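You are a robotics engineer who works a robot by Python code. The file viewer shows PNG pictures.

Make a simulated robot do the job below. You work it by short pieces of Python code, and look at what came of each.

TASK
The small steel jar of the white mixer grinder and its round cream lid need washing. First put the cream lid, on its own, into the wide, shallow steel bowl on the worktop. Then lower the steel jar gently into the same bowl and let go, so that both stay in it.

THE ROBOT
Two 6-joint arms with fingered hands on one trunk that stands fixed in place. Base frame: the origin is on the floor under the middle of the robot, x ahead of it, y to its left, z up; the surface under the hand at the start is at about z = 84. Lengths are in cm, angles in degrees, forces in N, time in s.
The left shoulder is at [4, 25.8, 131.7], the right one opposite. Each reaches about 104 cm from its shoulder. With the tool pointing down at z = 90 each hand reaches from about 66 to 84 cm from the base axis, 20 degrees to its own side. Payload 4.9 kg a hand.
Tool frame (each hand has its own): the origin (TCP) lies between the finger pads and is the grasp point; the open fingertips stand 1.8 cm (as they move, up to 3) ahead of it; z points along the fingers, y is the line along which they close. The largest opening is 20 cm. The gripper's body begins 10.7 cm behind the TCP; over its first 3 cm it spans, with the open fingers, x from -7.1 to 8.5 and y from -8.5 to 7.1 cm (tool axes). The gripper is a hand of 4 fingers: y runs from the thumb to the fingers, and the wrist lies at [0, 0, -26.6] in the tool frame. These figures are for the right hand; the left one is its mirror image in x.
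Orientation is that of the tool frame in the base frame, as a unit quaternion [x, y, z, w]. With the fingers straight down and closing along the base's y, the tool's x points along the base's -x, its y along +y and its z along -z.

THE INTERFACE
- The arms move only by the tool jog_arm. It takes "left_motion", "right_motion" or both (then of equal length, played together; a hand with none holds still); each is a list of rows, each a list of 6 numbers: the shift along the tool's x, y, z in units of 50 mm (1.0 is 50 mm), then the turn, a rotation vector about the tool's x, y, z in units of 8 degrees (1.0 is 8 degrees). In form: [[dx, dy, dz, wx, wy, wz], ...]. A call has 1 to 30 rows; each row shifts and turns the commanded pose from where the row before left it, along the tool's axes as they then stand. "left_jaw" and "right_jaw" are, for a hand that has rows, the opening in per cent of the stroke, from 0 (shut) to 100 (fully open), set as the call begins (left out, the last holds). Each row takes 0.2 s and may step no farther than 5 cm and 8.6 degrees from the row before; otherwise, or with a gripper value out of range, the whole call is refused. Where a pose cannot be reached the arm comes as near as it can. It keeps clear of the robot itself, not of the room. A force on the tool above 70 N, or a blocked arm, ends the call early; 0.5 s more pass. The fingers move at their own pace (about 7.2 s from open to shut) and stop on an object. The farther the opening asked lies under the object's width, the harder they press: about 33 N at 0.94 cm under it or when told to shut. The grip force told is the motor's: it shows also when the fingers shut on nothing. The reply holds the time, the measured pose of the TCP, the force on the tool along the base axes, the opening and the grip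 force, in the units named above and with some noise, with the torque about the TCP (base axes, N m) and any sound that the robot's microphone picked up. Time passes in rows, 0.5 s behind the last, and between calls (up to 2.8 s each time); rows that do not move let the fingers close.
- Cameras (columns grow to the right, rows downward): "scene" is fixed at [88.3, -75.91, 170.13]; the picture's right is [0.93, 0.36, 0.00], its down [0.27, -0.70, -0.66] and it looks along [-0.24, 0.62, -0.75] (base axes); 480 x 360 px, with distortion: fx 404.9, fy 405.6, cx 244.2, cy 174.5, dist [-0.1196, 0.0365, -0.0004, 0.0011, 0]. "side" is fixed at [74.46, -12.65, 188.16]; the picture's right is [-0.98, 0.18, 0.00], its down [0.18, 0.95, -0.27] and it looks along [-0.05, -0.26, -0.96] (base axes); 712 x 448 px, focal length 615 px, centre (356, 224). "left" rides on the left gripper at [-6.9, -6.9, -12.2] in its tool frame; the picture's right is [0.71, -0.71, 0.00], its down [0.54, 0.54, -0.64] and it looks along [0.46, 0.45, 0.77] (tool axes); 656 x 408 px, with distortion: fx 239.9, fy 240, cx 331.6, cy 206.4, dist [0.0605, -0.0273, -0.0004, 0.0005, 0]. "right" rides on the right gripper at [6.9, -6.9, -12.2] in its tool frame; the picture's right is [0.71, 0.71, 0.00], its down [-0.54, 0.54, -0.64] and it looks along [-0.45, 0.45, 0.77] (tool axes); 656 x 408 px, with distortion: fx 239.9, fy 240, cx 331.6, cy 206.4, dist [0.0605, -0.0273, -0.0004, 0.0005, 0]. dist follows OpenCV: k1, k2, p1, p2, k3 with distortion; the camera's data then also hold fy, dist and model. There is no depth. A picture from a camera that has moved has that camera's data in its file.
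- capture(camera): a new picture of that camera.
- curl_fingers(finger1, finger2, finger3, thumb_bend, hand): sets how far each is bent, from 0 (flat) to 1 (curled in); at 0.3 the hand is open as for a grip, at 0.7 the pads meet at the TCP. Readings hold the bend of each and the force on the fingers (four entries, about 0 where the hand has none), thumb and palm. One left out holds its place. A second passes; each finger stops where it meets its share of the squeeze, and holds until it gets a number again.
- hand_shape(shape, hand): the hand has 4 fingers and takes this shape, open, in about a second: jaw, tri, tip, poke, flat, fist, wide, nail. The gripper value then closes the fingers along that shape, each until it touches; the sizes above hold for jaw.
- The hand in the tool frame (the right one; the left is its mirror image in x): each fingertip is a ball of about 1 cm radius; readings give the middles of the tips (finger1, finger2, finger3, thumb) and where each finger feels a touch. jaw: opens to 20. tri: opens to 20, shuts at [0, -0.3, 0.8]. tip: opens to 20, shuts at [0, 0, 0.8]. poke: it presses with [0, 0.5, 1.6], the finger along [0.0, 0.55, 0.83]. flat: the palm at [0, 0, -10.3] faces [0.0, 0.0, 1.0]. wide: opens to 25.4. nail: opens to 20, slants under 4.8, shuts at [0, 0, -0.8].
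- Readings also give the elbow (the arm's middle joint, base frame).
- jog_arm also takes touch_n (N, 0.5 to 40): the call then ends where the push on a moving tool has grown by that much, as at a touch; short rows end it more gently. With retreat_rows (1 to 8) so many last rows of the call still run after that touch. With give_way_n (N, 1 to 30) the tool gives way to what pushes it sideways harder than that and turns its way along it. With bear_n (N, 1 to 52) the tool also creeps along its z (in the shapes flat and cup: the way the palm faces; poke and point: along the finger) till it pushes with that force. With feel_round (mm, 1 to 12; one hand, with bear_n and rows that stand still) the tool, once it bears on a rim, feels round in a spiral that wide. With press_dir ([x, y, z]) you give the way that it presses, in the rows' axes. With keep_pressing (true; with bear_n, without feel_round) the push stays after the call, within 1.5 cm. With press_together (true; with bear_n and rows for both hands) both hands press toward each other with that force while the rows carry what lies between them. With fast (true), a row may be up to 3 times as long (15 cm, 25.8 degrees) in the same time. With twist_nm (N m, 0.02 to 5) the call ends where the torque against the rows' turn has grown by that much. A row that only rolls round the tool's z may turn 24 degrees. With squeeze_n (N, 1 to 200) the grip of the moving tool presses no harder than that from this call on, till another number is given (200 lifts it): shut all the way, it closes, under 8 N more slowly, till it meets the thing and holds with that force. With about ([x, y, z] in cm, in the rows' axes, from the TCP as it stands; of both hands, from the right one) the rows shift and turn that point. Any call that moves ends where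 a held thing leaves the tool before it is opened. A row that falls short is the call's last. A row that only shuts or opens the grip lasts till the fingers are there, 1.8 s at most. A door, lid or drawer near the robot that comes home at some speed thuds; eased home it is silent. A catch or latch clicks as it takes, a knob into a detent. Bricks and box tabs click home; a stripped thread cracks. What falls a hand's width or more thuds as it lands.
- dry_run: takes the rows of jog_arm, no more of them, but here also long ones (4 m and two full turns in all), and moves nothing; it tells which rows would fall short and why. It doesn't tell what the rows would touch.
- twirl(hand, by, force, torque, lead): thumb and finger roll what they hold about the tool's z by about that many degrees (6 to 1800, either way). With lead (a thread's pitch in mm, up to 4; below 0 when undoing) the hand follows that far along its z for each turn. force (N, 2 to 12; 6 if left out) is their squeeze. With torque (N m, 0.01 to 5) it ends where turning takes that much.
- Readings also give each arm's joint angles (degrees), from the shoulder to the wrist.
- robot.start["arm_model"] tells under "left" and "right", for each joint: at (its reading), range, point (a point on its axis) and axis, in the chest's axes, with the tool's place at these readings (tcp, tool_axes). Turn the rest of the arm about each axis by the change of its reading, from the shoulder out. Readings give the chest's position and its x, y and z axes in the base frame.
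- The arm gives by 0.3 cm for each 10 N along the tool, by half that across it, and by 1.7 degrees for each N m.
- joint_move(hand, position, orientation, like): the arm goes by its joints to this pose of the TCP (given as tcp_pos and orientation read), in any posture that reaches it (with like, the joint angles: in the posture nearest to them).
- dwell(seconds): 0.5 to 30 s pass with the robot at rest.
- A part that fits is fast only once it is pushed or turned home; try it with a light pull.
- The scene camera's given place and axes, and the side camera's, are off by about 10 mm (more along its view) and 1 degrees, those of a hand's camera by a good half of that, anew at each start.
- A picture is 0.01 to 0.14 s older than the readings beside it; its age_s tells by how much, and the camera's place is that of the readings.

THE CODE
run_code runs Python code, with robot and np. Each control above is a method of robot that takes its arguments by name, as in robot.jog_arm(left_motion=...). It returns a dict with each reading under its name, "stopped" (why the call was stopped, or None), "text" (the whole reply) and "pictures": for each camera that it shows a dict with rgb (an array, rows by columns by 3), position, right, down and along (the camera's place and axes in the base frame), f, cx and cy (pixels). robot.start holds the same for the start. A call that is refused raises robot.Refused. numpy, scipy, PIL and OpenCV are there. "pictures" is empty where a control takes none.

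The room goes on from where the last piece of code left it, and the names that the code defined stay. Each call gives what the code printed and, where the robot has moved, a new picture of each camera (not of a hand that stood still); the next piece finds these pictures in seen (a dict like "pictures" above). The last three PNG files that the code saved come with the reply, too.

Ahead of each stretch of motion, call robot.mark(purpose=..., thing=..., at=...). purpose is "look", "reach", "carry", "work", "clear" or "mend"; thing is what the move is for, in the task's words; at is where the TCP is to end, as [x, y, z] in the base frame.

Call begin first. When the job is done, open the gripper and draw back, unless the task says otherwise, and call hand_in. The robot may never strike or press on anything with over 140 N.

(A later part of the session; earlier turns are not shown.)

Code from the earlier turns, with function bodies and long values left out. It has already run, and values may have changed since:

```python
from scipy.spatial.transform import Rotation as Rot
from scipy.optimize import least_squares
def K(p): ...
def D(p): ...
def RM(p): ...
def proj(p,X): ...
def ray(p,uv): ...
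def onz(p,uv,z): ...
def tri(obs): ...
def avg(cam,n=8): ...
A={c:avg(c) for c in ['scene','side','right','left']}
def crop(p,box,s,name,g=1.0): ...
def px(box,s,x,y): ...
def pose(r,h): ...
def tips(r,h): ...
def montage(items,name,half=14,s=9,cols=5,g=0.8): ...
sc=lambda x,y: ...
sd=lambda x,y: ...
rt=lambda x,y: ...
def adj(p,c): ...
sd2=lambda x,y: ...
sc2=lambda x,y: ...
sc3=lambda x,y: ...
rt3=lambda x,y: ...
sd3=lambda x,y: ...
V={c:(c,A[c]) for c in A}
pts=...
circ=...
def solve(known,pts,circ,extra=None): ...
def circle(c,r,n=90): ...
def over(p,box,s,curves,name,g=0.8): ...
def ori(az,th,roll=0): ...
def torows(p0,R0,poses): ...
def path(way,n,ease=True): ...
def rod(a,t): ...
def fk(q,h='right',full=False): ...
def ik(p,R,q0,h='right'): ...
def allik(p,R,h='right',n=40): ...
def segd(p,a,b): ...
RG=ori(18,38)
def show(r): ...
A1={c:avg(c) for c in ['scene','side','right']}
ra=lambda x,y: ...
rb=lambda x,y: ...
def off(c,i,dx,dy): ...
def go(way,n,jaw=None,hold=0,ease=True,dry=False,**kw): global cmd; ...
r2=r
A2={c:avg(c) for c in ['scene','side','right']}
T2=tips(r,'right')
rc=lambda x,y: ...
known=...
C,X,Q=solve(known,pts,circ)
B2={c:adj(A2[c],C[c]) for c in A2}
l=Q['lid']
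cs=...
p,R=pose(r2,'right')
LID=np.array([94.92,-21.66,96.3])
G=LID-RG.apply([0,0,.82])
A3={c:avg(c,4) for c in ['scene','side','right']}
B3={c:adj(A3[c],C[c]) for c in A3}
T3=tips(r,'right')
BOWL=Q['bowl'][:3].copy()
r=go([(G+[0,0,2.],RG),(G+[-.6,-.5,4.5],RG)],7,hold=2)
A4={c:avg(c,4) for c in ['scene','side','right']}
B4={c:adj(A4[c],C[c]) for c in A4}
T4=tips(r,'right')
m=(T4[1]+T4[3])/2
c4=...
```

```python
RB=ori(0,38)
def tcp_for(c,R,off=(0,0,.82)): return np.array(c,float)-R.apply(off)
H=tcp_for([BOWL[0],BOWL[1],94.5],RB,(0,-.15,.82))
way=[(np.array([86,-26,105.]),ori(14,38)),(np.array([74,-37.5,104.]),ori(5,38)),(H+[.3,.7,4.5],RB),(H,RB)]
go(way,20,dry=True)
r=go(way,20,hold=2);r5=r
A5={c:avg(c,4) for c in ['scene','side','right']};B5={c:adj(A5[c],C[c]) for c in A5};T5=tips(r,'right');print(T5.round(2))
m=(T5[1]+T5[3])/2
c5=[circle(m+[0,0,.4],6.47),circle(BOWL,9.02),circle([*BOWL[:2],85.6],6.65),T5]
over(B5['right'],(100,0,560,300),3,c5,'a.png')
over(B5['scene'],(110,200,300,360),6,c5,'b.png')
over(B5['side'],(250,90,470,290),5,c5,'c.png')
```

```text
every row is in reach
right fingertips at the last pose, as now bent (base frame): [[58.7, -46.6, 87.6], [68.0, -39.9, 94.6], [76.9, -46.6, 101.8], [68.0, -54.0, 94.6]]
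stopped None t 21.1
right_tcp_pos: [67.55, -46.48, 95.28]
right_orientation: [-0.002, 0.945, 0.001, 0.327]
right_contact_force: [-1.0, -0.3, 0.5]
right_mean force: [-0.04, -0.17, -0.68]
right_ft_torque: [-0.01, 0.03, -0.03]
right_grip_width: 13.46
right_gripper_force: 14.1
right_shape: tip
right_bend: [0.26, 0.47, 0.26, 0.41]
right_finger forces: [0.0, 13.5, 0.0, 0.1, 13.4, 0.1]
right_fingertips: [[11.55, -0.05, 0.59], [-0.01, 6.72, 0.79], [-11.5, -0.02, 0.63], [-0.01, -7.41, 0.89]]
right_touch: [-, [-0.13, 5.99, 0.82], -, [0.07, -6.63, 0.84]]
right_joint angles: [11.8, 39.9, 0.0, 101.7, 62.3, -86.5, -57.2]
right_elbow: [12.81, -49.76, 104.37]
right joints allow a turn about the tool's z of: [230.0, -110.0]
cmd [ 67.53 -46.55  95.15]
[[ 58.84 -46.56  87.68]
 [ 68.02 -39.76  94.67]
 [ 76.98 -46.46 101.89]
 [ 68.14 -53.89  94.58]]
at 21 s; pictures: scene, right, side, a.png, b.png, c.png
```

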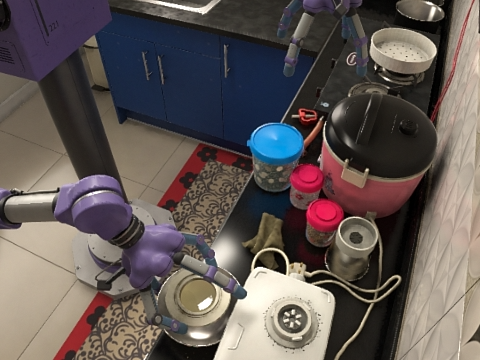

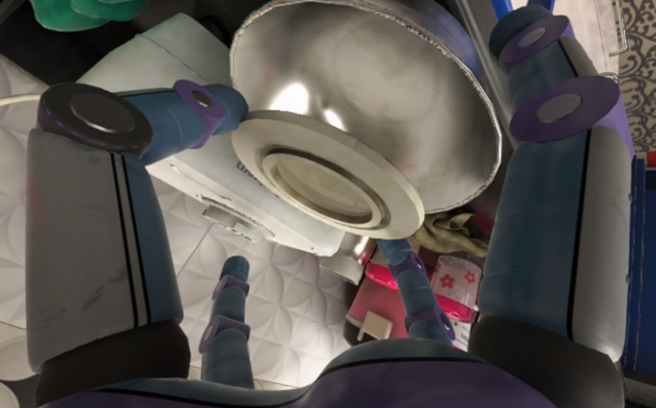

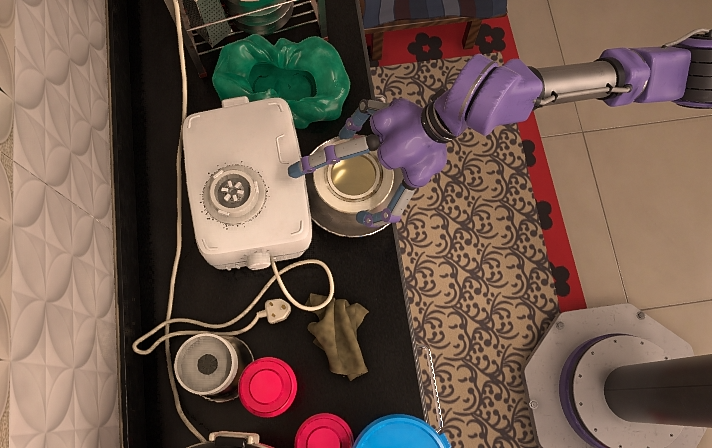

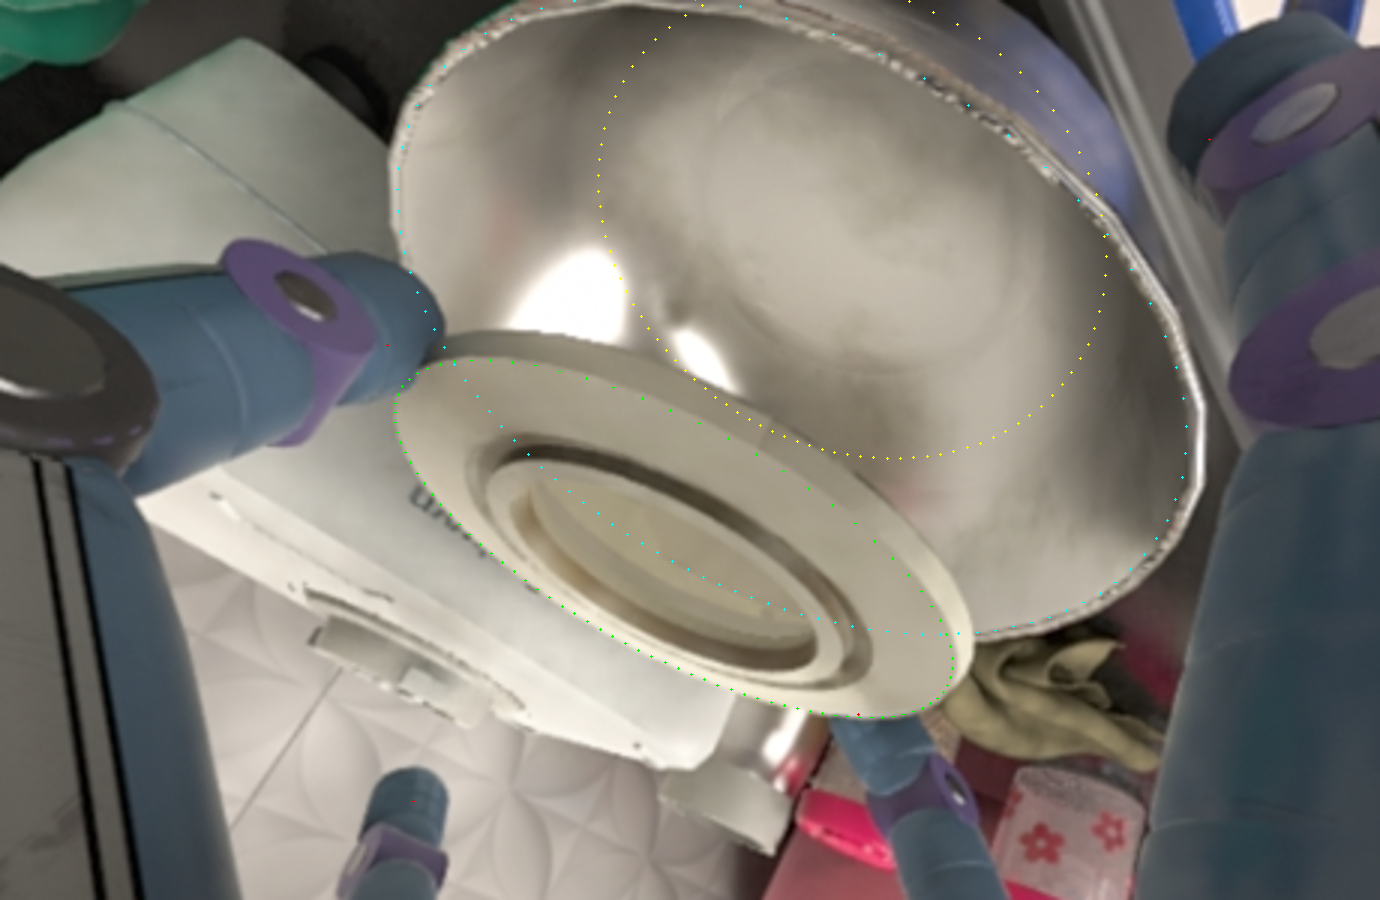

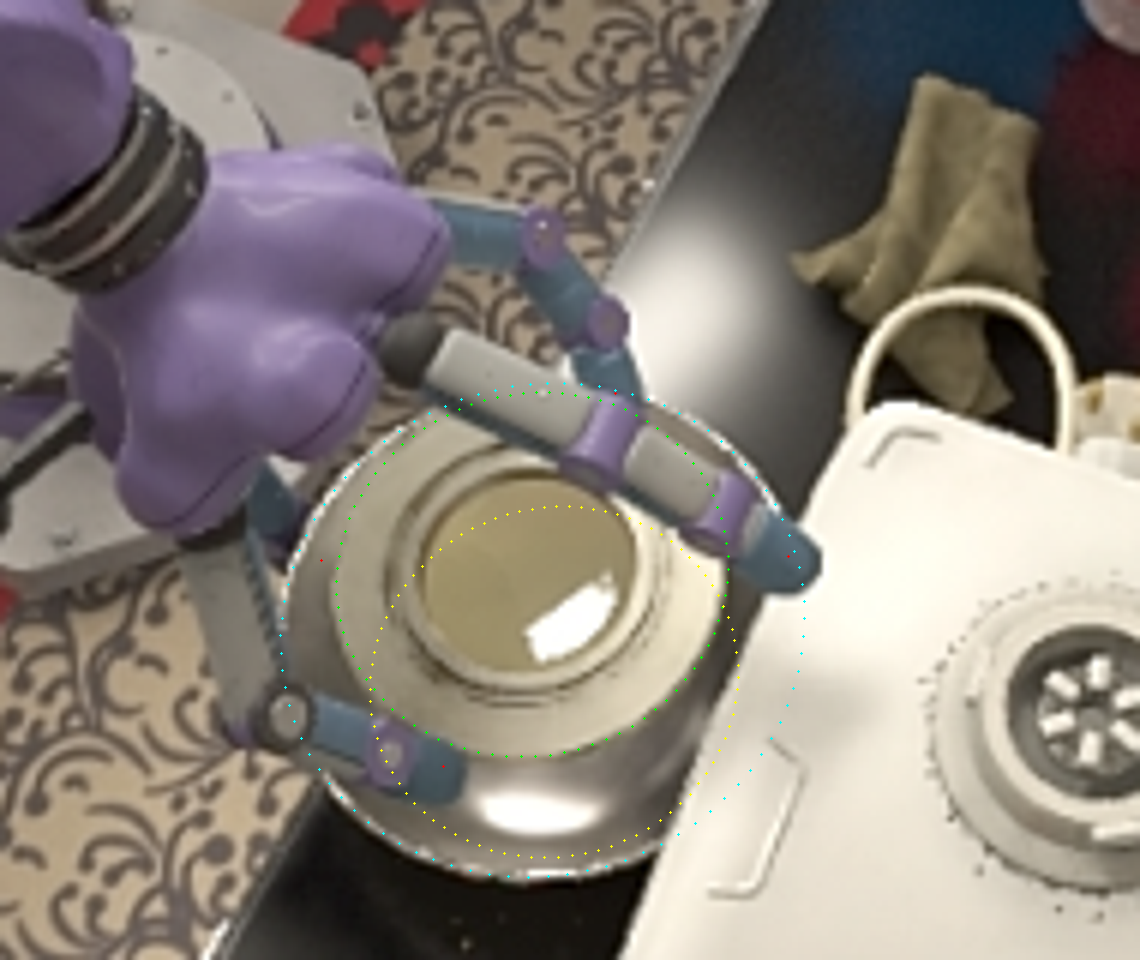

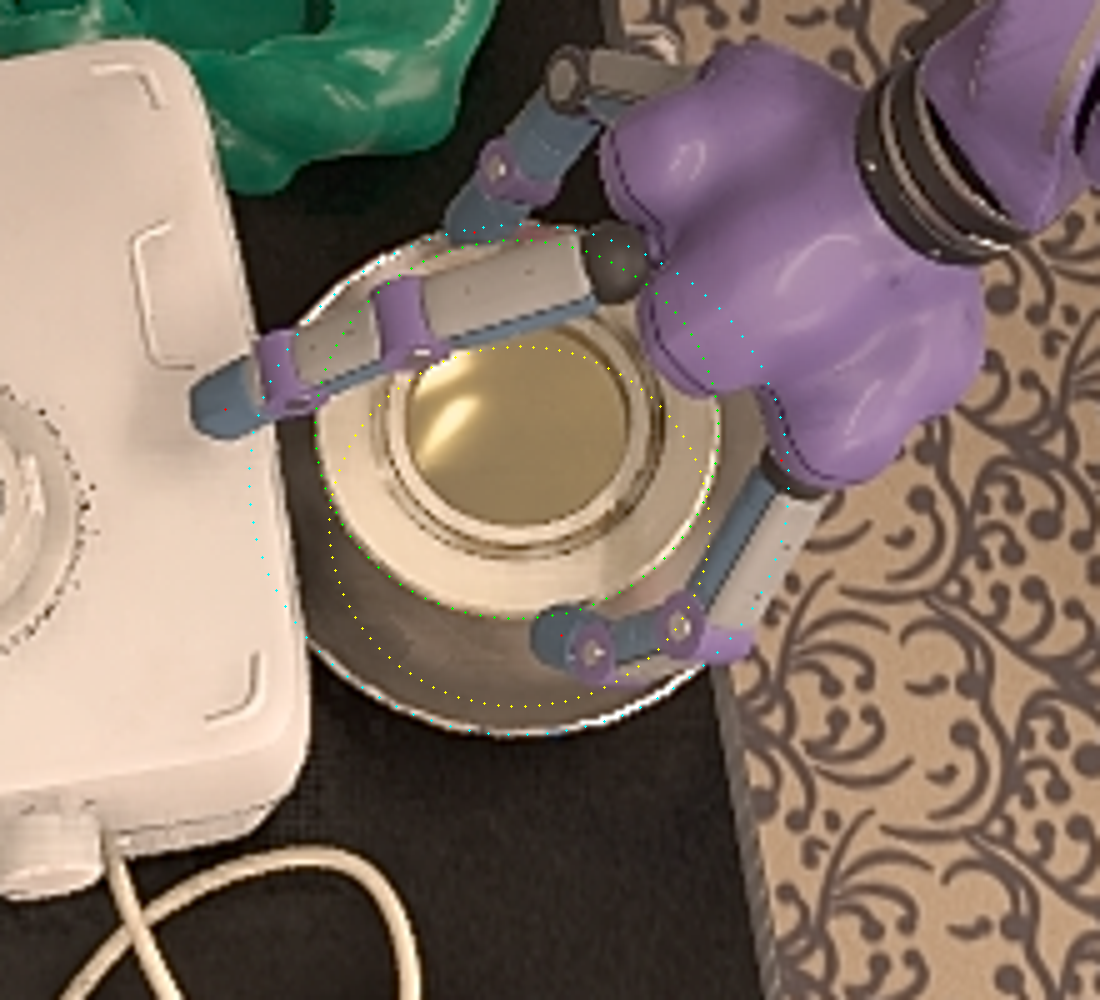

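```python
V['r5']=('right',A5['right']);V['r4']=('right',A4['right']);rd=lambda x,y:px((100,0),3,x,y);re_=lambda x,y:px((150,0),4,x,y)
circ['bowl'][1].append(('r5',[rd(*q) for q in [(392,200),(410,100),(480,35),(600,3),(800,20),(930,75),(1070,175),(1170,315),(1201,430),(1170,540),(1080,612),(990,638)]]))
C,X,Q=solve(known,pts,circ)
B5={c:adj(A5[c],C[c]) for c in A5};B4={c:adj(A4[c],C[c]) for c in A4};B={c:adj(A[c],C[c]) for c in A}
def circ3(x,n=720):
    return x[:3]+Rot.from_rotvec(np.radians([x[4],x[5],0])).apply(circle([0,0,0],x[3],n))
def fit3(obs,x0,sig):
    x0=np.array(x0,float)
    def f(x):
        c=circ3(x);r=list((x-x0)/np.array(sig))
        for p,us in obs:
            u=proj(p,c)
            for q in us:
                i=min(np.argmin(np.linalg.norm(u-q,axis=1)),len(u)-2);t=u[i+1]-u[i];t/=np.linalg.norm(t);e=q-u[i];r.append(e[0]*t[1]-e[1]*t[0])
        return np.array(r)
    s=least_squares(f,x0,loss='soft_l1');print(s.x.round(2),'rms',np.sqrt(np.mean(s.fun**2)).round(2));return s.x
se=lambda x,y:px((250,90),5,x,y);sf=lambda x,y:px((110,200),6,x,y)
fit3([(B5['right'],[rd(*q) for q in [(395,415),(440,510),(560,608),(700,682),(870,717),(955,665),(480,357),(600,385),(760,460),(890,565)]]),
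 (B5['side'],[se(*q) for q in [(317,430),(370,560),(510,619),(660,560),(718,430)]]),(B5['scene'],[sf(*q) for q in [(333,585),(530,757),(680,690),(729,580),(375,460)]])],[*m,6.47,0,0],[5,5,5,.05,20,20])
print(m)
crop(A5['side'],(160,315,310,425),7,'a.png',.8)
crop(A5['scene'],(300,195,400,295),10,'b.png',.8)
crop(A5['right'],(305,220,385,295),12,'c.png',.8)
```

```text
rms 0.9045594230064303 max 3.8171668549153686
scene [-0.18  0.24 -0.25  0.17 -0.59 -0.1 ] [0.2  0.26 0.13 0.18 0.13 0.1 ]
side [-0.07  0.09  0.21 -0.38 -0.34 -0.42] [0.24 0.28 0.14 0.18 0.15 0.09]
right [ 0.22  0.04 -0.25  0.23 -0.28 -0.87] [0.09 0.09 0.08 0.08 0.1  0.12]
left [-0.21  0.33 -0.23  0.05  0.37 -0.38] [0.25 0.21 0.37 0.37 0.42 0.51]
pink [ 86.89 -17.05  93.63] [0.09 0.12 0.14]
hub [ 86.95 -46.56  98.3 ] [0.11 0.11 0.2 ]
cl1 [ 69.42 -26.29  84.16] [0.11 0.12 0.23]
loop [106.24 -26.71  90.92] [0.19 0.11 0.18]
c1 [ 77.94 -38.77  96.85] [0.1  0.11 0.17]
c2 [ 92.16 -38.73  96.9 ] [0.11 0.11 0.2 ]
c3 [ 78.99 -50.57  96.8 ] [0.1  0.12 0.2 ]
c4 [ 78.98 -54.75  96.87] [0.1  0.11 0.19]
bolt1 [ 10.56 -22.02   4.28] [0.36 0.28 0.98]
bolt2 [24.3  -1.88  4.27] [0.3  0.38 0.99]
bolt3 [-13.97 -20.26   4.28] [0.43 0.35 0.98]
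blue [70.33 -2.74 98.83] [0.3  0.36 0.5 ]
logo [77.95 21.63 93.99] [0.2  0.8  0.81]
valve [68.02 22.91 85.41] [0.32 0.85 0.95]
pin [ 83.13 -29.42  86.52] [0.11 0.12 0.22]
hR [ 93.14 -11.87 105.22] [0.08 0.11 0.11]
hL [ 88.37 -10.46 105.38] [0.15 0.27 0.19]
hRb [ 93.45 -11.88  99.56] [0.13 0.21 0.14]
hLb [ 88.25 -10.56  99.6 ] [0.16 0.3  0.26]
lid [ 94.88 -21.68  96.71   6.47] [0.08 0.08 0.11 0.03]
bowl [ 67.92 -46.66  90.9    9.06] [0.07 0.07 0.1  0.03]
ring [ 94.92 -21.71  96.79   3.95] [0.08 0.09 0.11 0.03]
jarrim [ 95.   -21.64  83.71   5.47] [0.1  0.11 0.2  0.05]
[ 68.04 -46.86  95.05   6.48   0.42   0.22] rms 0.65
[ 68.07855417 -46.82227886  94.62562956]
at 21 s; pictures: a.png, b.png, c.png
```

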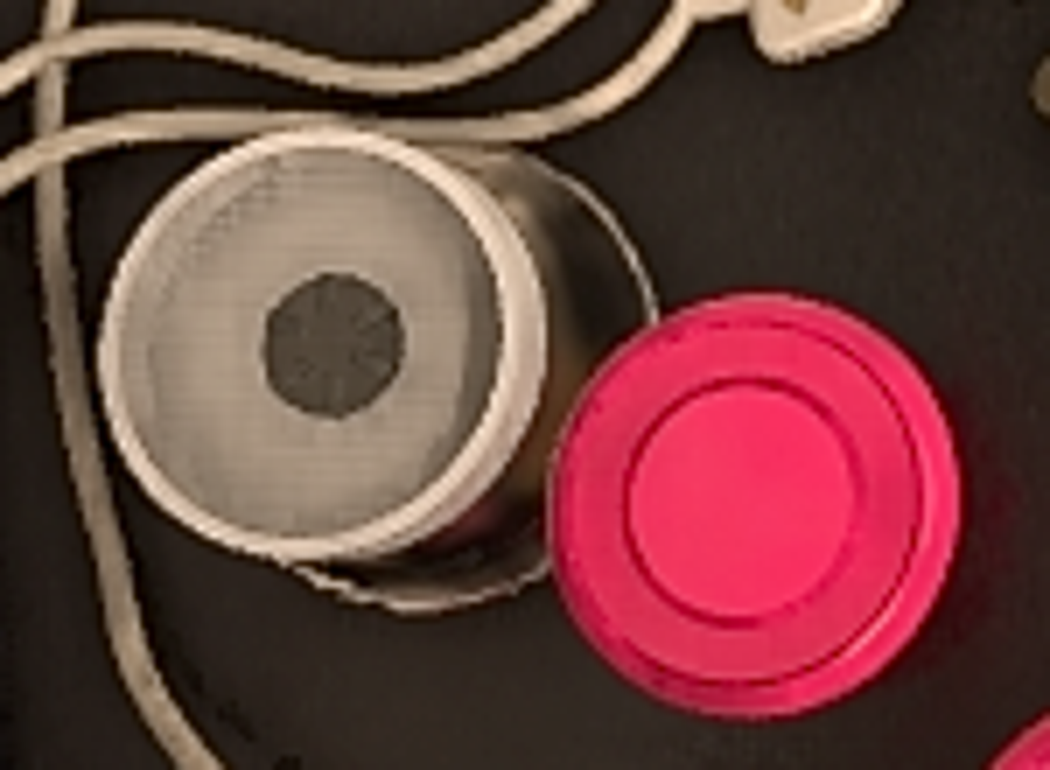

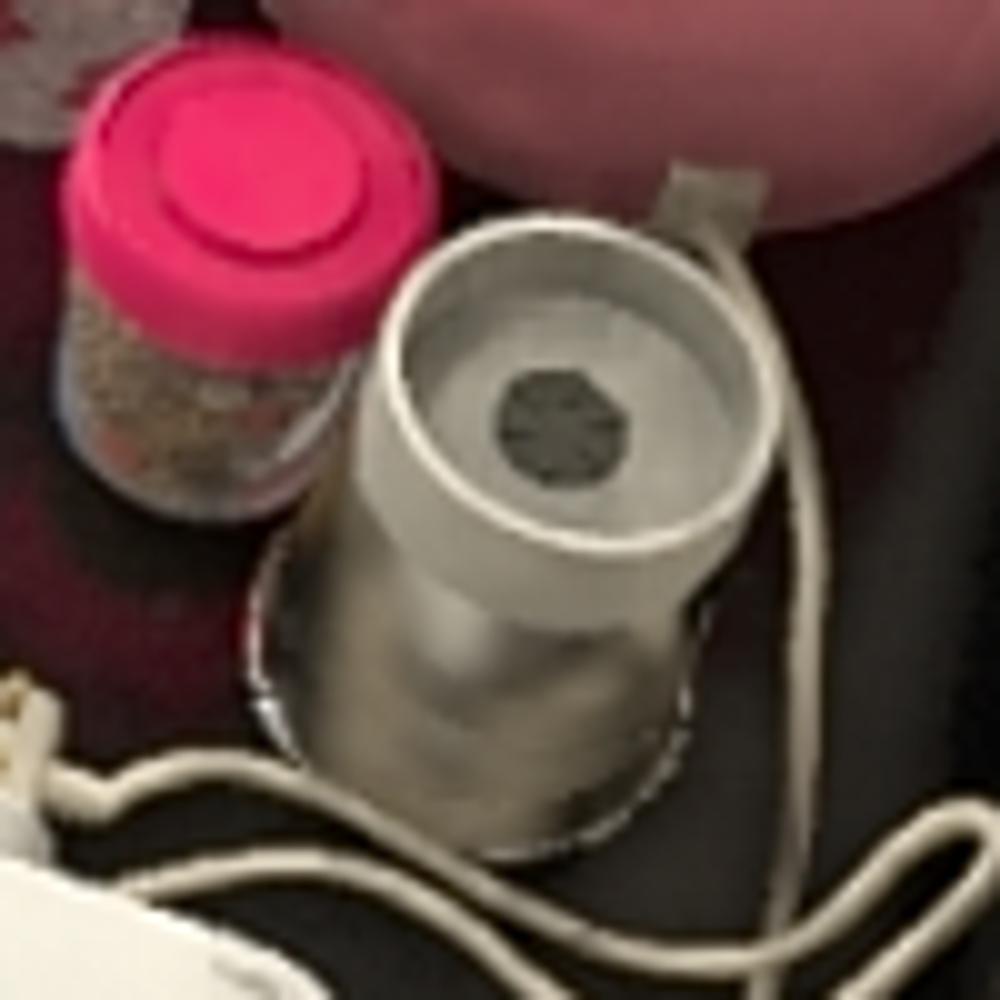

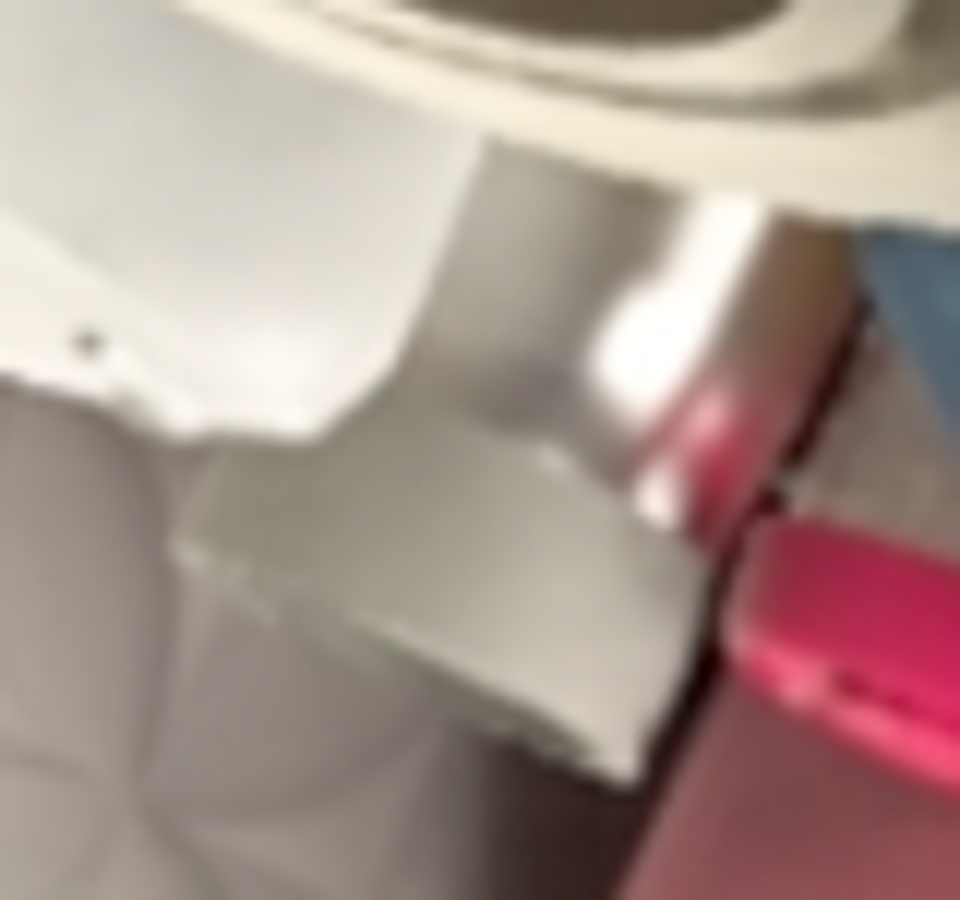

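```python
BOWL=Q['bowl'][:3].copy();RB2=ori(0,40)
E=tcp_for([BOWL[0]+.05,BOWL[1],90.25],RB2,(0,-.05,.82))
r=go([(E,RB2)],10,hold=2,touch_n=2.0);r6=r
A6={c:avg(c,4) for c in ['scene','side','right']};B6={c:adj(A6[c],C[c]) for c in A6};T6=tips(r,'right');print(T6.round(2))
m=(T6[1]+T6[3])/2
c6=[circle(BOWL,9.06),T6]
over(B6['right'],(100,0,560,330),3,c6,'a.png')
over(B6['scene'],(110,200,300,360),6,c6,'b.png')
over(B6['side'],(250,90,470,290),5,c6,'c.png')
```

```text
stopped stopped in row 10 (right hand): the force on the tool changed by as much as was asked; the commanded pose now lies on the row's line, as far along as the tool got t 23.8
right_tcp_pos: [67.59, -46.51, 91.41]
right_orientation: [0.001, 0.94, 0.0, 0.341]
right_contact_force: [-0.1, -0.3, -0.2]
right_ft_torque: [0.01, 0.05, 0.02]
right_grip_width: 13.45
right_gripper_force: 14.1
right_shape: tip
right_bend: [0.26, 0.47, 0.26, 0.41]
right_finger forces: [0.0, 14.6, 0.1, 0.0, 14.3, 0.1]
right_fingertips: [[11.55, -0.05, 0.59], [-0.12, 6.74, 0.79], [-11.5, -0.02, 0.63], [-0.01, -7.41, 0.89]]
right_touch: [-, [-0.05, 6.02, 0.78], -, [0.16, -6.73, 0.67]]
right_joint angles: [8.5, 38.1, 0.0, 99.9, 57.4, -78.6, -61.0]
right_elbow: [11.16, -48.56, 103.54]
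right joints allow a turn about the tool's z of: [230.0, -110.0]
stopped in row 10 (right hand): the force on the tool changed by as much as was asked; the commanded pose now lies on the row's line, as far along as the tool got
cmd [ 67.59 -46.51  91.41]
[[ 59.1  -46.54  83.55]
 [ 68.2  -39.77  90.89]
 [ 76.82 -46.55  98.3 ]
 [ 68.15 -53.92  90.73]]
at 24 s; pictures: scene, right, side, a.png, b.png, c.png
```

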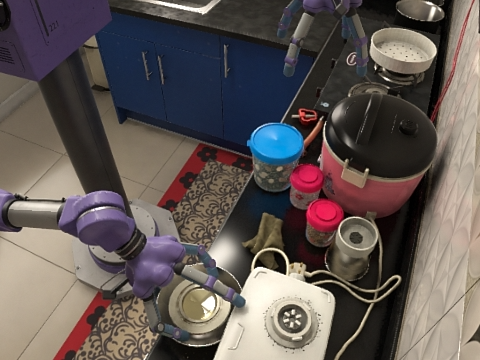

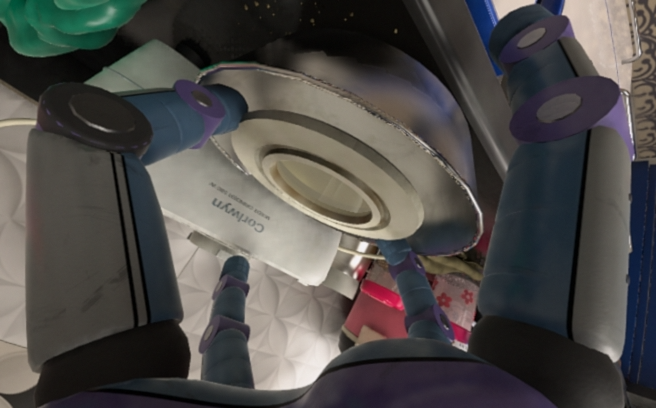

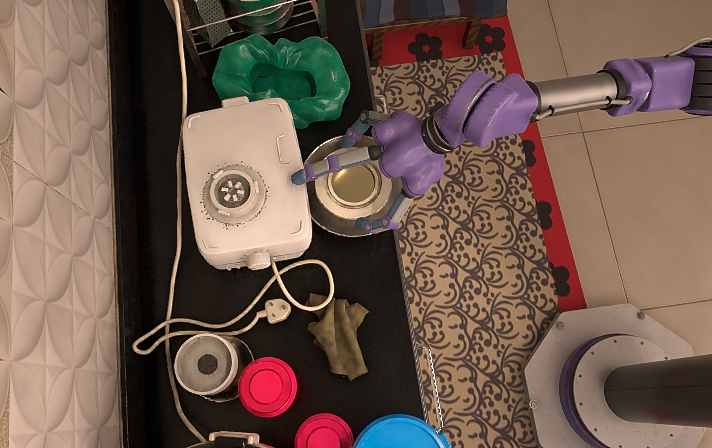

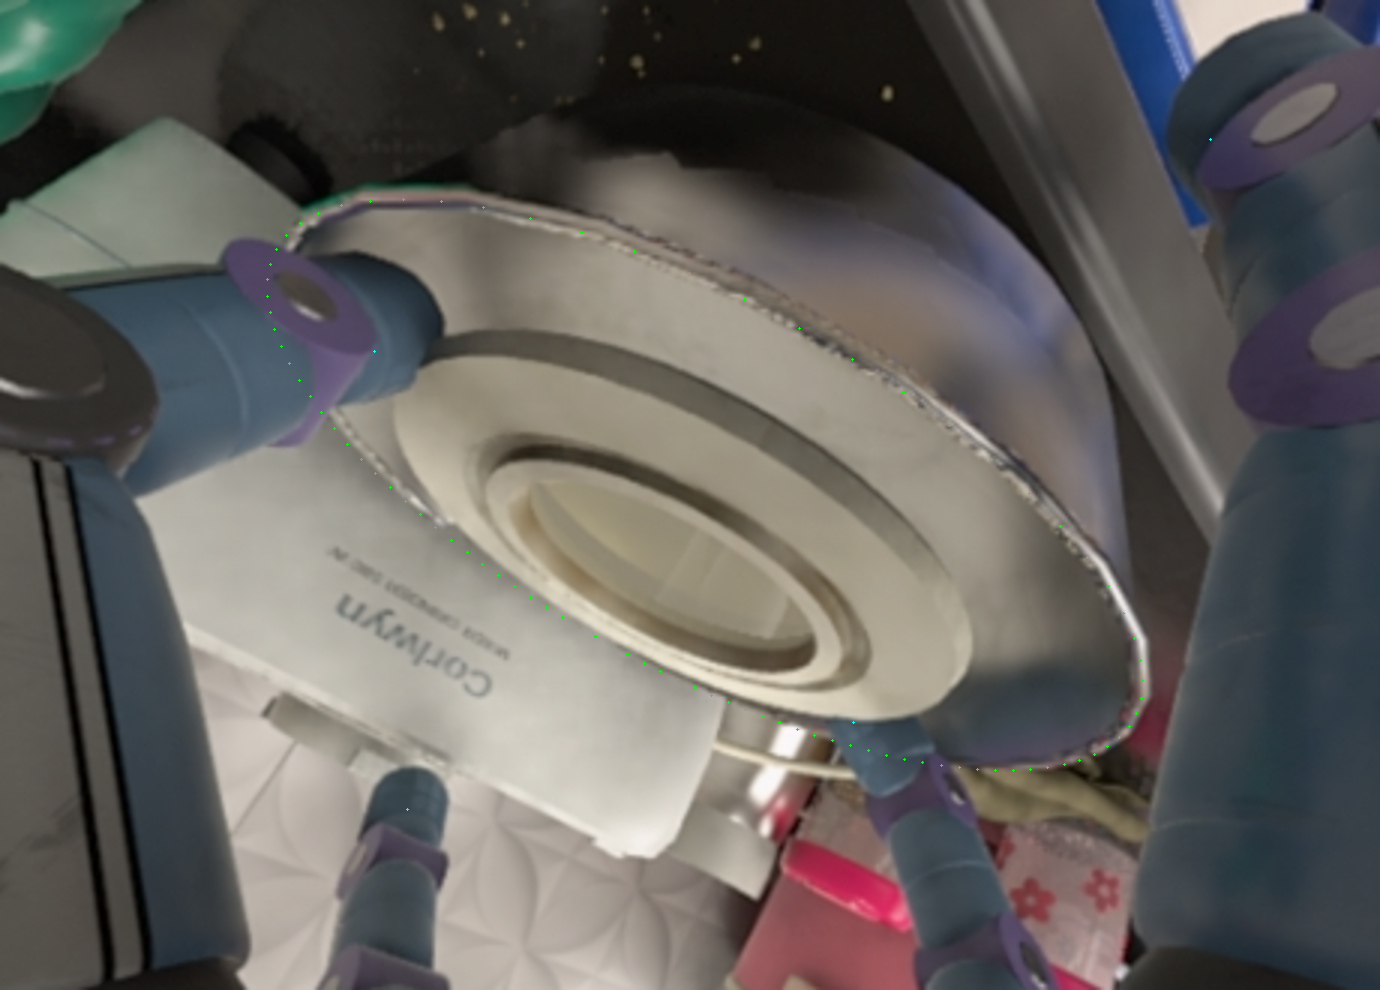

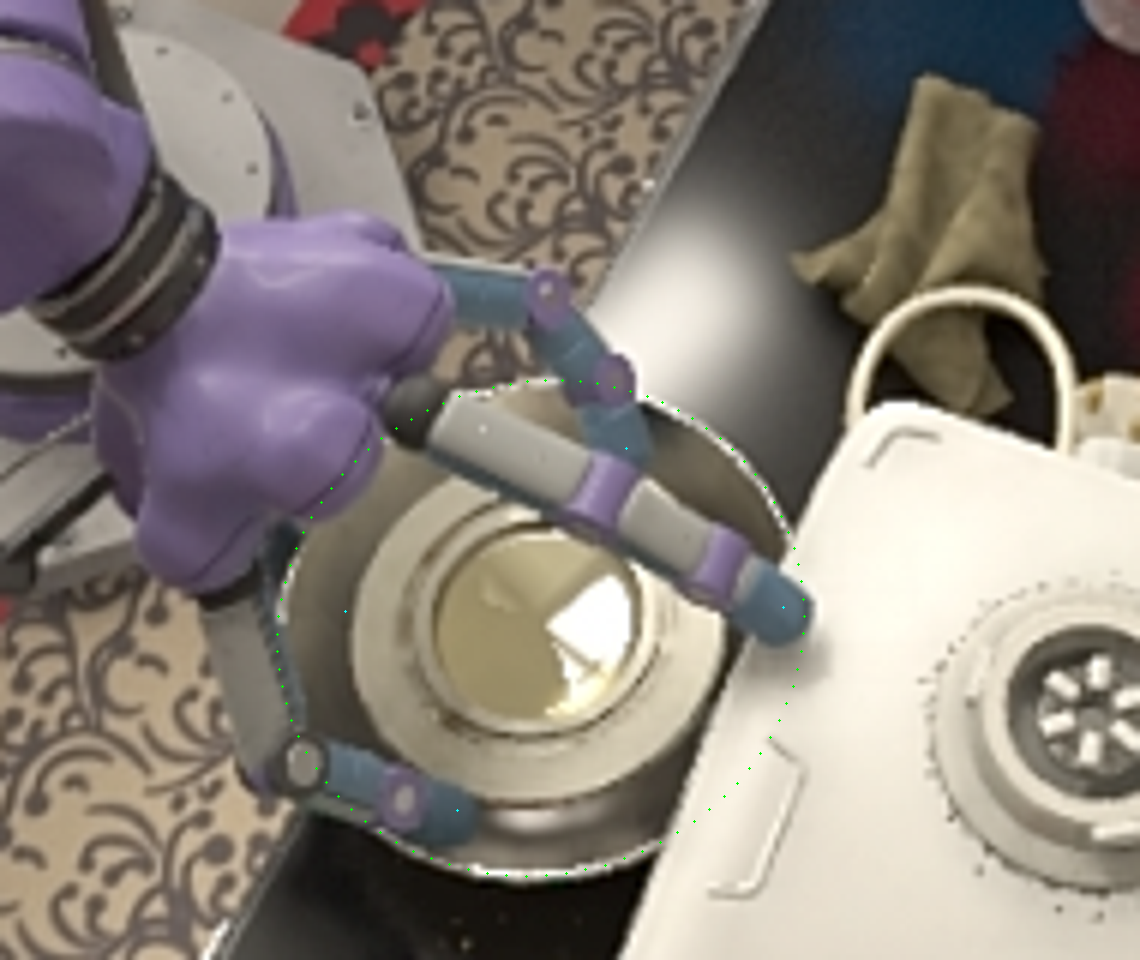

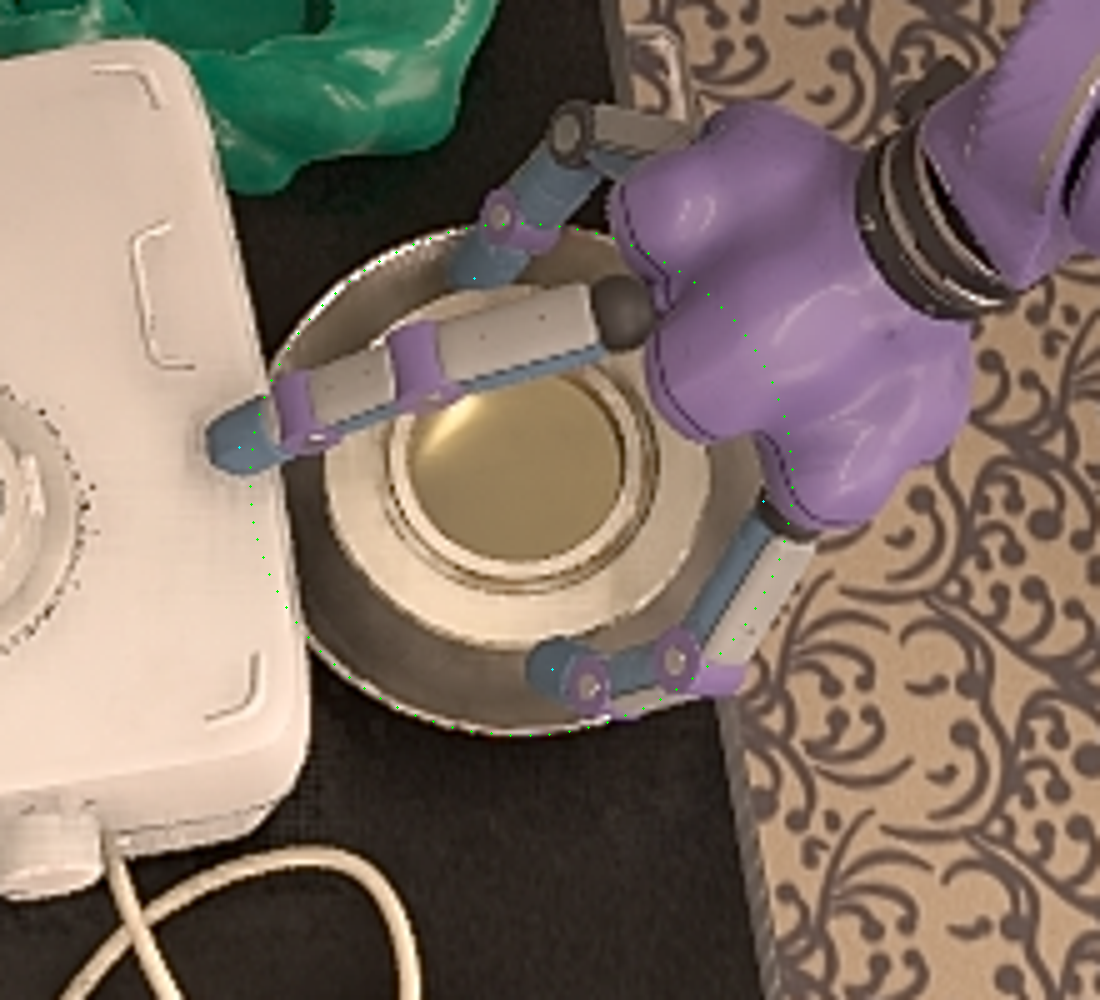

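```python
robot.mark(purpose='clear',thing='cream lid',at=[67.6,-46.5,91.4])
r=robot.jog_arm(right_motion=[[0.]*6]*2,right_jaw=68);show(r);r7=r
A7={c:avg(c,4) for c in ['scene','side','right']};B7={c:adj(A7[c],C[c]) for c in A7};T7=tips(r,'right');print(T7.round(2))
c6=[circle(BOWL,9.06),T7,circle([*BOWL[:2],85.8],6.47)]
over(B7['scene'],(110,200,300,360),6,c6,'b.png')
over(B7['side'],(250,90,470,290),5,c6,'c.png')
```

```text
stopped None t 24.4
right_tcp_pos: [67.34, -46.63, 91.52]
right_orientation: [0.001, 0.94, 0.0, 0.341]
right_contact_force: [1.6, 0.9, 2.0]
right_mean force: [0.53, 0.59, 0.65]
right_ft_torque: [0.02, 0.04, -0.01]
right_grip_width: 13.87
right_gripper_force: 2.3
right_shape: tip
right_bend: [0.26, 0.47, 0.26, 0.4]
right_finger forces: [0.0, 4.7, 0.0, 0.0, 4.9, 0.0]
right_fingertips: [[11.55, -0.05, 0.59], [-0.05, 6.89, 0.8], [-11.5, -0.02, 0.63], [0.04, -7.54, 0.78]]
right_touch: [-, [0.1, 7.13, 0.48], -, [0.28, -7.7, 0.28]]
right_joint angles: [8.3, 38.3, 0.0, 100.1, 57.5, -78.5, -60.9]
right_elbow: [11.36, -48.73, 103.3]
right joints allow a turn about the tool's z of: [230.0, -110.0]
[[ 58.85 -46.66  83.66]
 [ 67.9  -39.74  90.94]
 [ 76.57 -46.67  98.41]
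 [ 67.8  -54.17  90.89]]
at 24 s; pictures: scene, right, side, b.png, c.png
```

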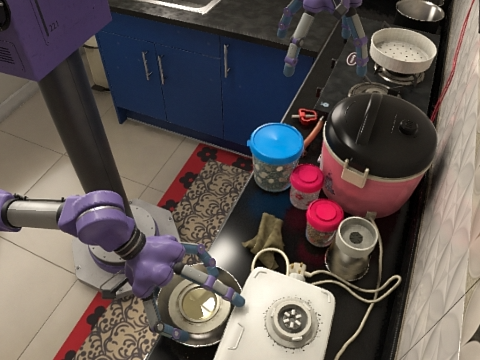

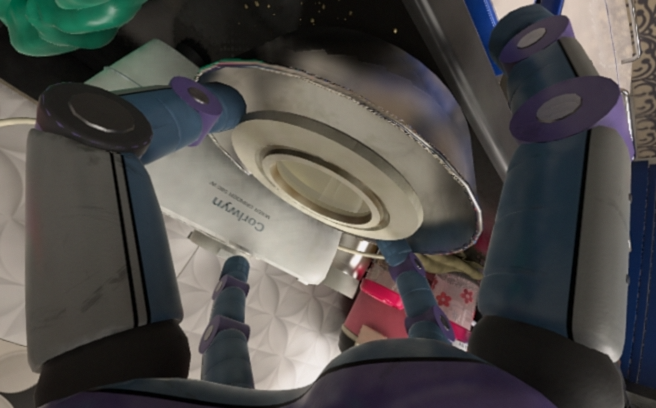

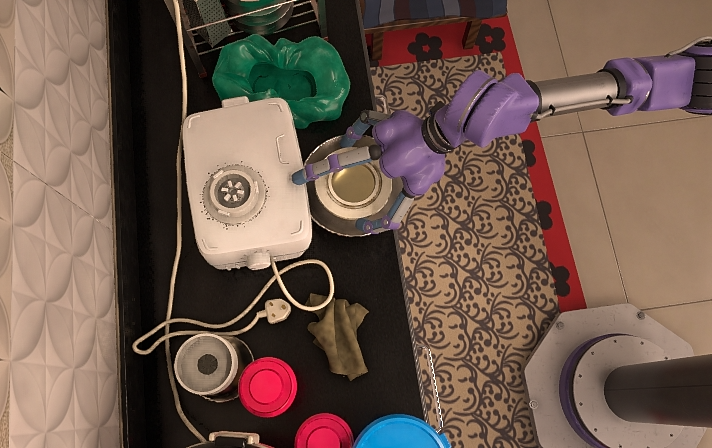

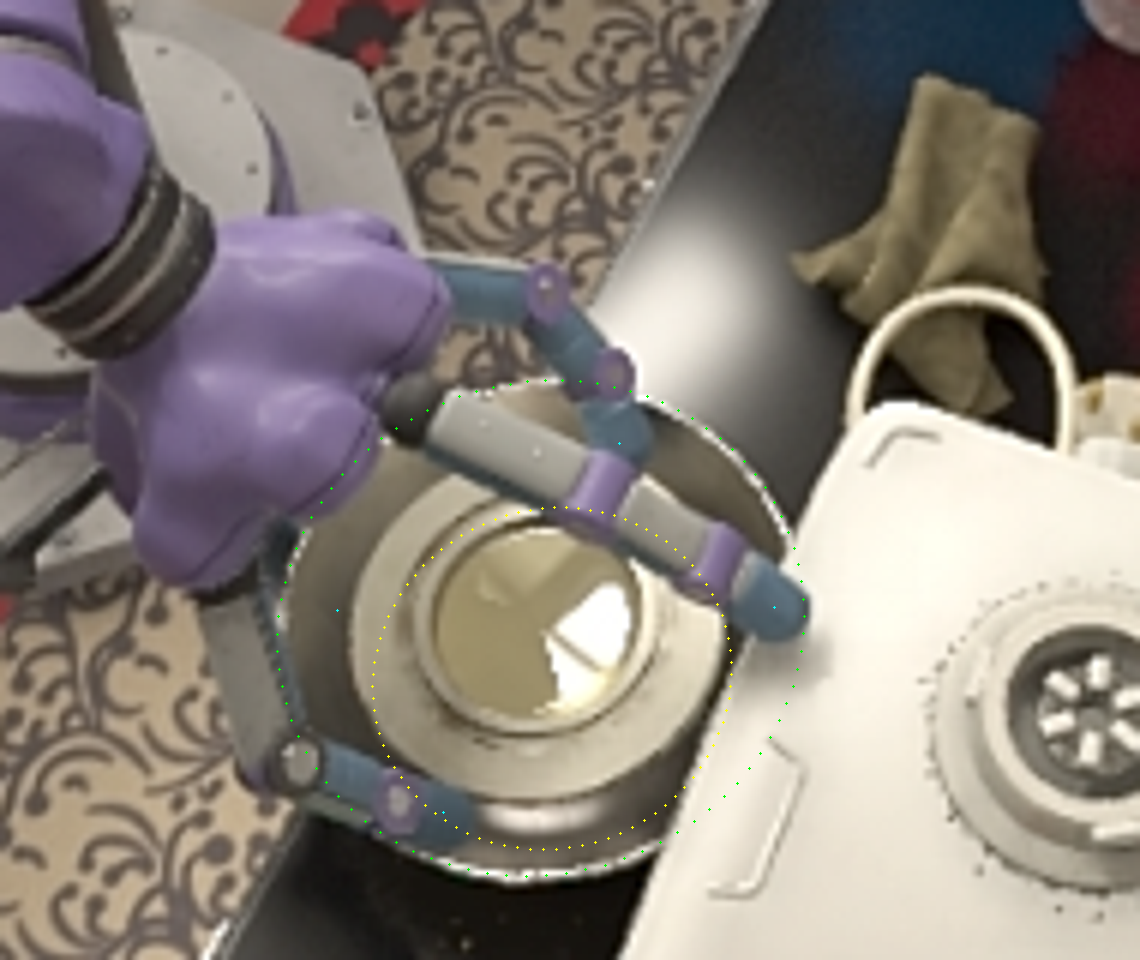

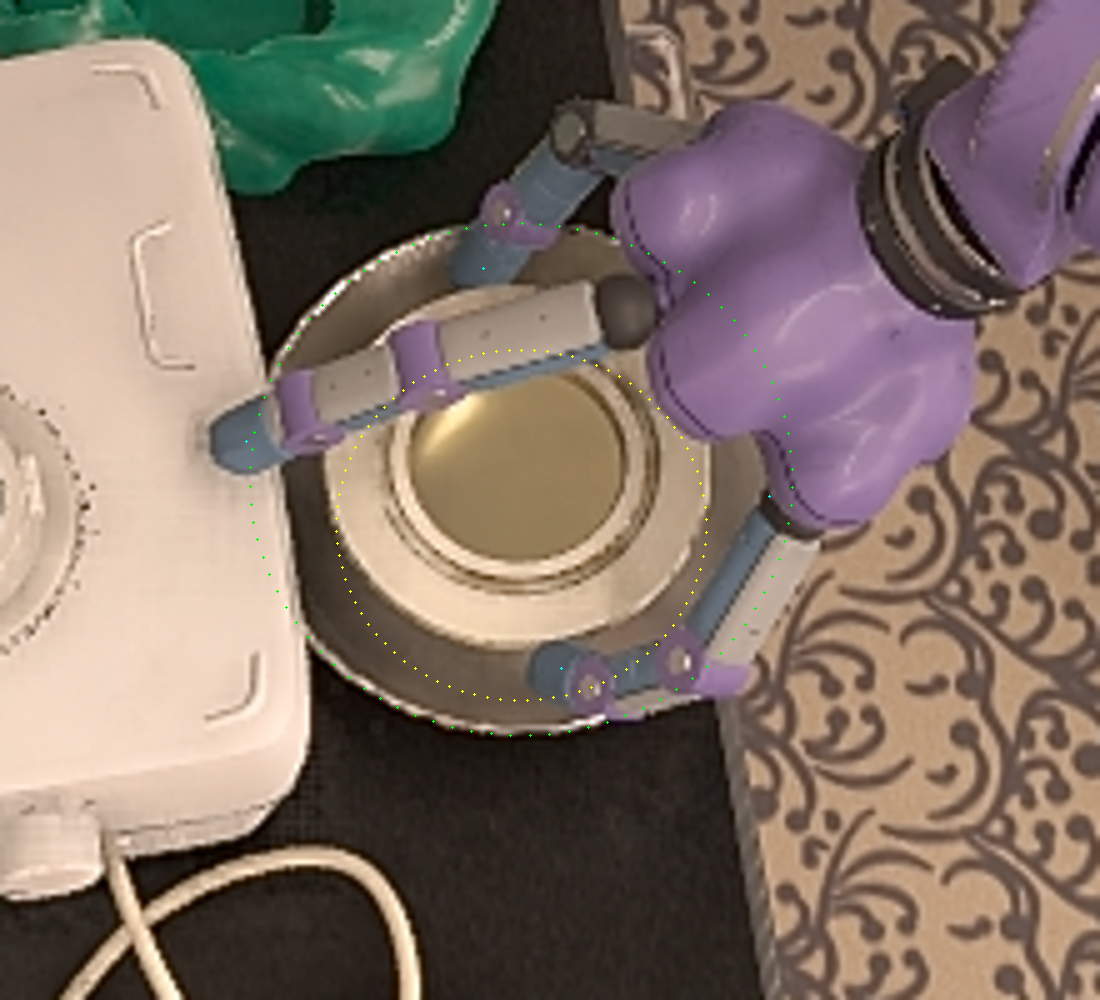

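```python
r=robot.capture(camera='right');print(r.keys(),r['text'])
crop(r['pictures']['right'],(100,0,560,330),2,'a.png')
r=robot.capture(camera='scene');over(adj(r['pictures']['scene'],C['scene']),(110,200,300,360),5,c6,'b.png')
```

```text
dict_keys(['stopped', 'text', 'taken', 'pictures']) taken
at 24 s; pictures: a.png, b.png
```

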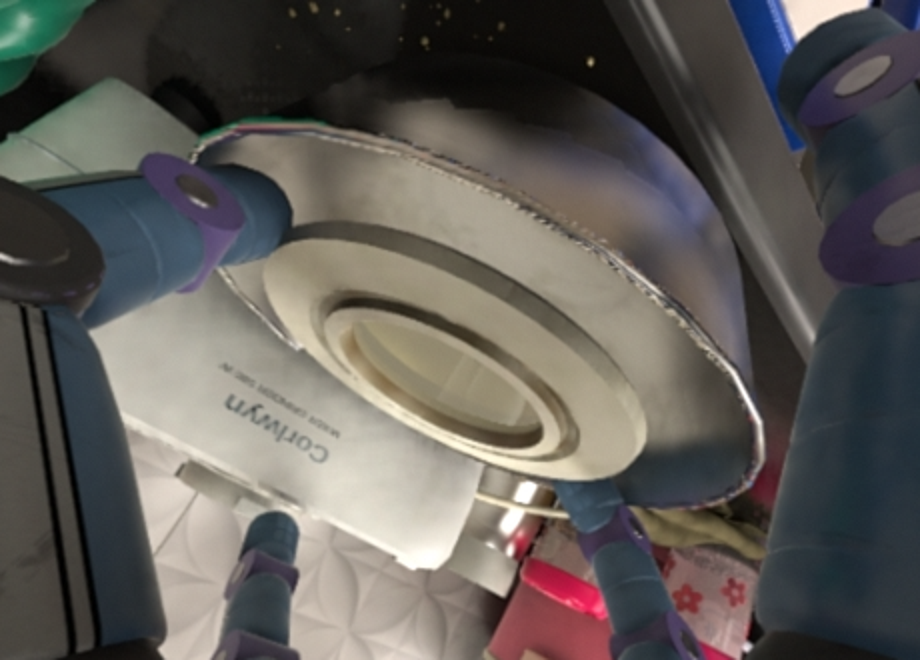

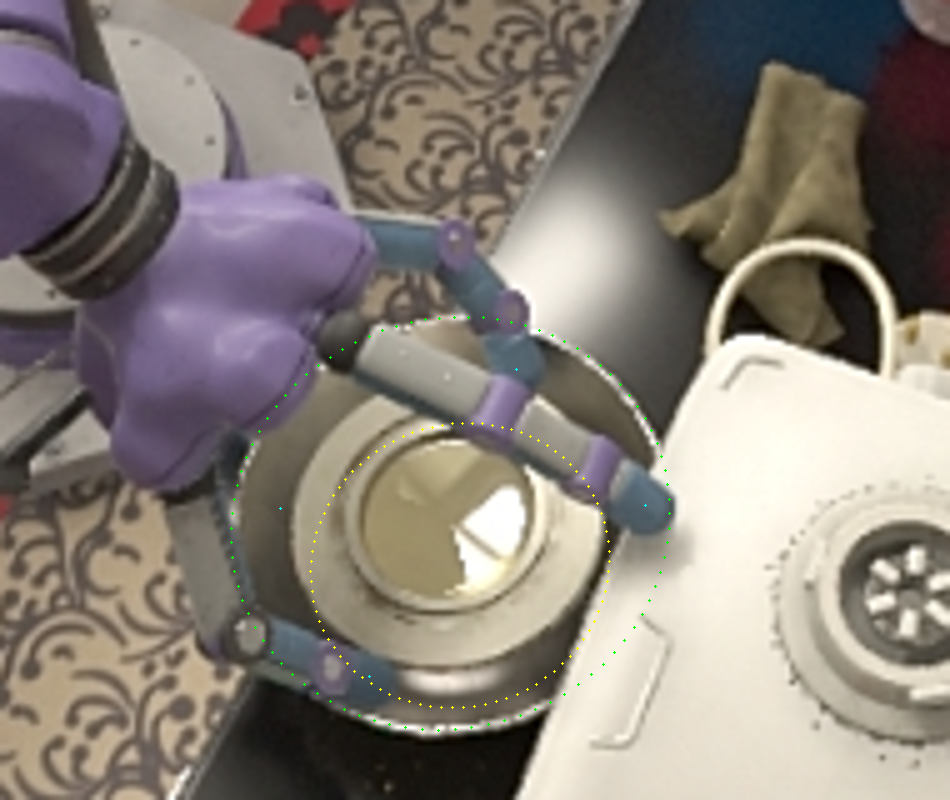

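```python
r=robot.jog_arm(right_motion=[[0.]*6]*2);show(r);r7=r
A7={c:avg(c,4) for c in ['scene','side','right']};B7={c:adj(A7[c],C[c]) for c in A7};T7=tips(r,'right');print(T7.round(2))
c6=[circle(BOWL,9.06),T7,circle([*BOWL[:2],85.8],6.47)]
over(B7['scene'],(110,200,300,360),6,c6,'b.png')
over(B7['side'],(250,90,470,290),5,c6,'c.png')
```

```text
stopped None t 25.3
right_tcp_pos: [67.43, -46.63, 91.5]
right_orientation: [0.0, 0.94, 0.004, 0.341]
right_contact_force: [-1.2, 1.0, 1.3]
right_mean force: [0.22, 1.06, 2.23]
right_ft_torque: [0.13, 0.02, 0.01]
right_grip_width: 12.21
right_gripper_force: 2.3
right_shape: tip
right_bend: [0.19, 0.49, 0.19, 0.42]
right_finger forces: [0.0, 6.8, 0.0, 0.0, 6.9, 0.0]
right_fingertips: [[12.57, -0.02, 0.1], [-0.06, 6.16, 0.77], [-12.51, 0.03, 0.18], [0.03, -8.11, 0.74]]
right_touch: [-, [0.07, 6.54, 0.49], -, [0.09, -8.09, 0.91]]
right_joint angles: [8.3, 38.4, 0.0, 99.9, 57.8, -78.4, -61.0]
right_elbow: [11.19, -49.3, 103.31]
right joints allow a turn about the tool's z of: [230.0, -110.0]
[[ 57.85 -46.61  83.36]
 [ 67.95 -40.46  90.99]
 [ 77.15 -46.63  99.38]
 [ 67.9  -54.73  90.85]]
at 25 s; pictures: scene, right, side, b.png, c.png
```

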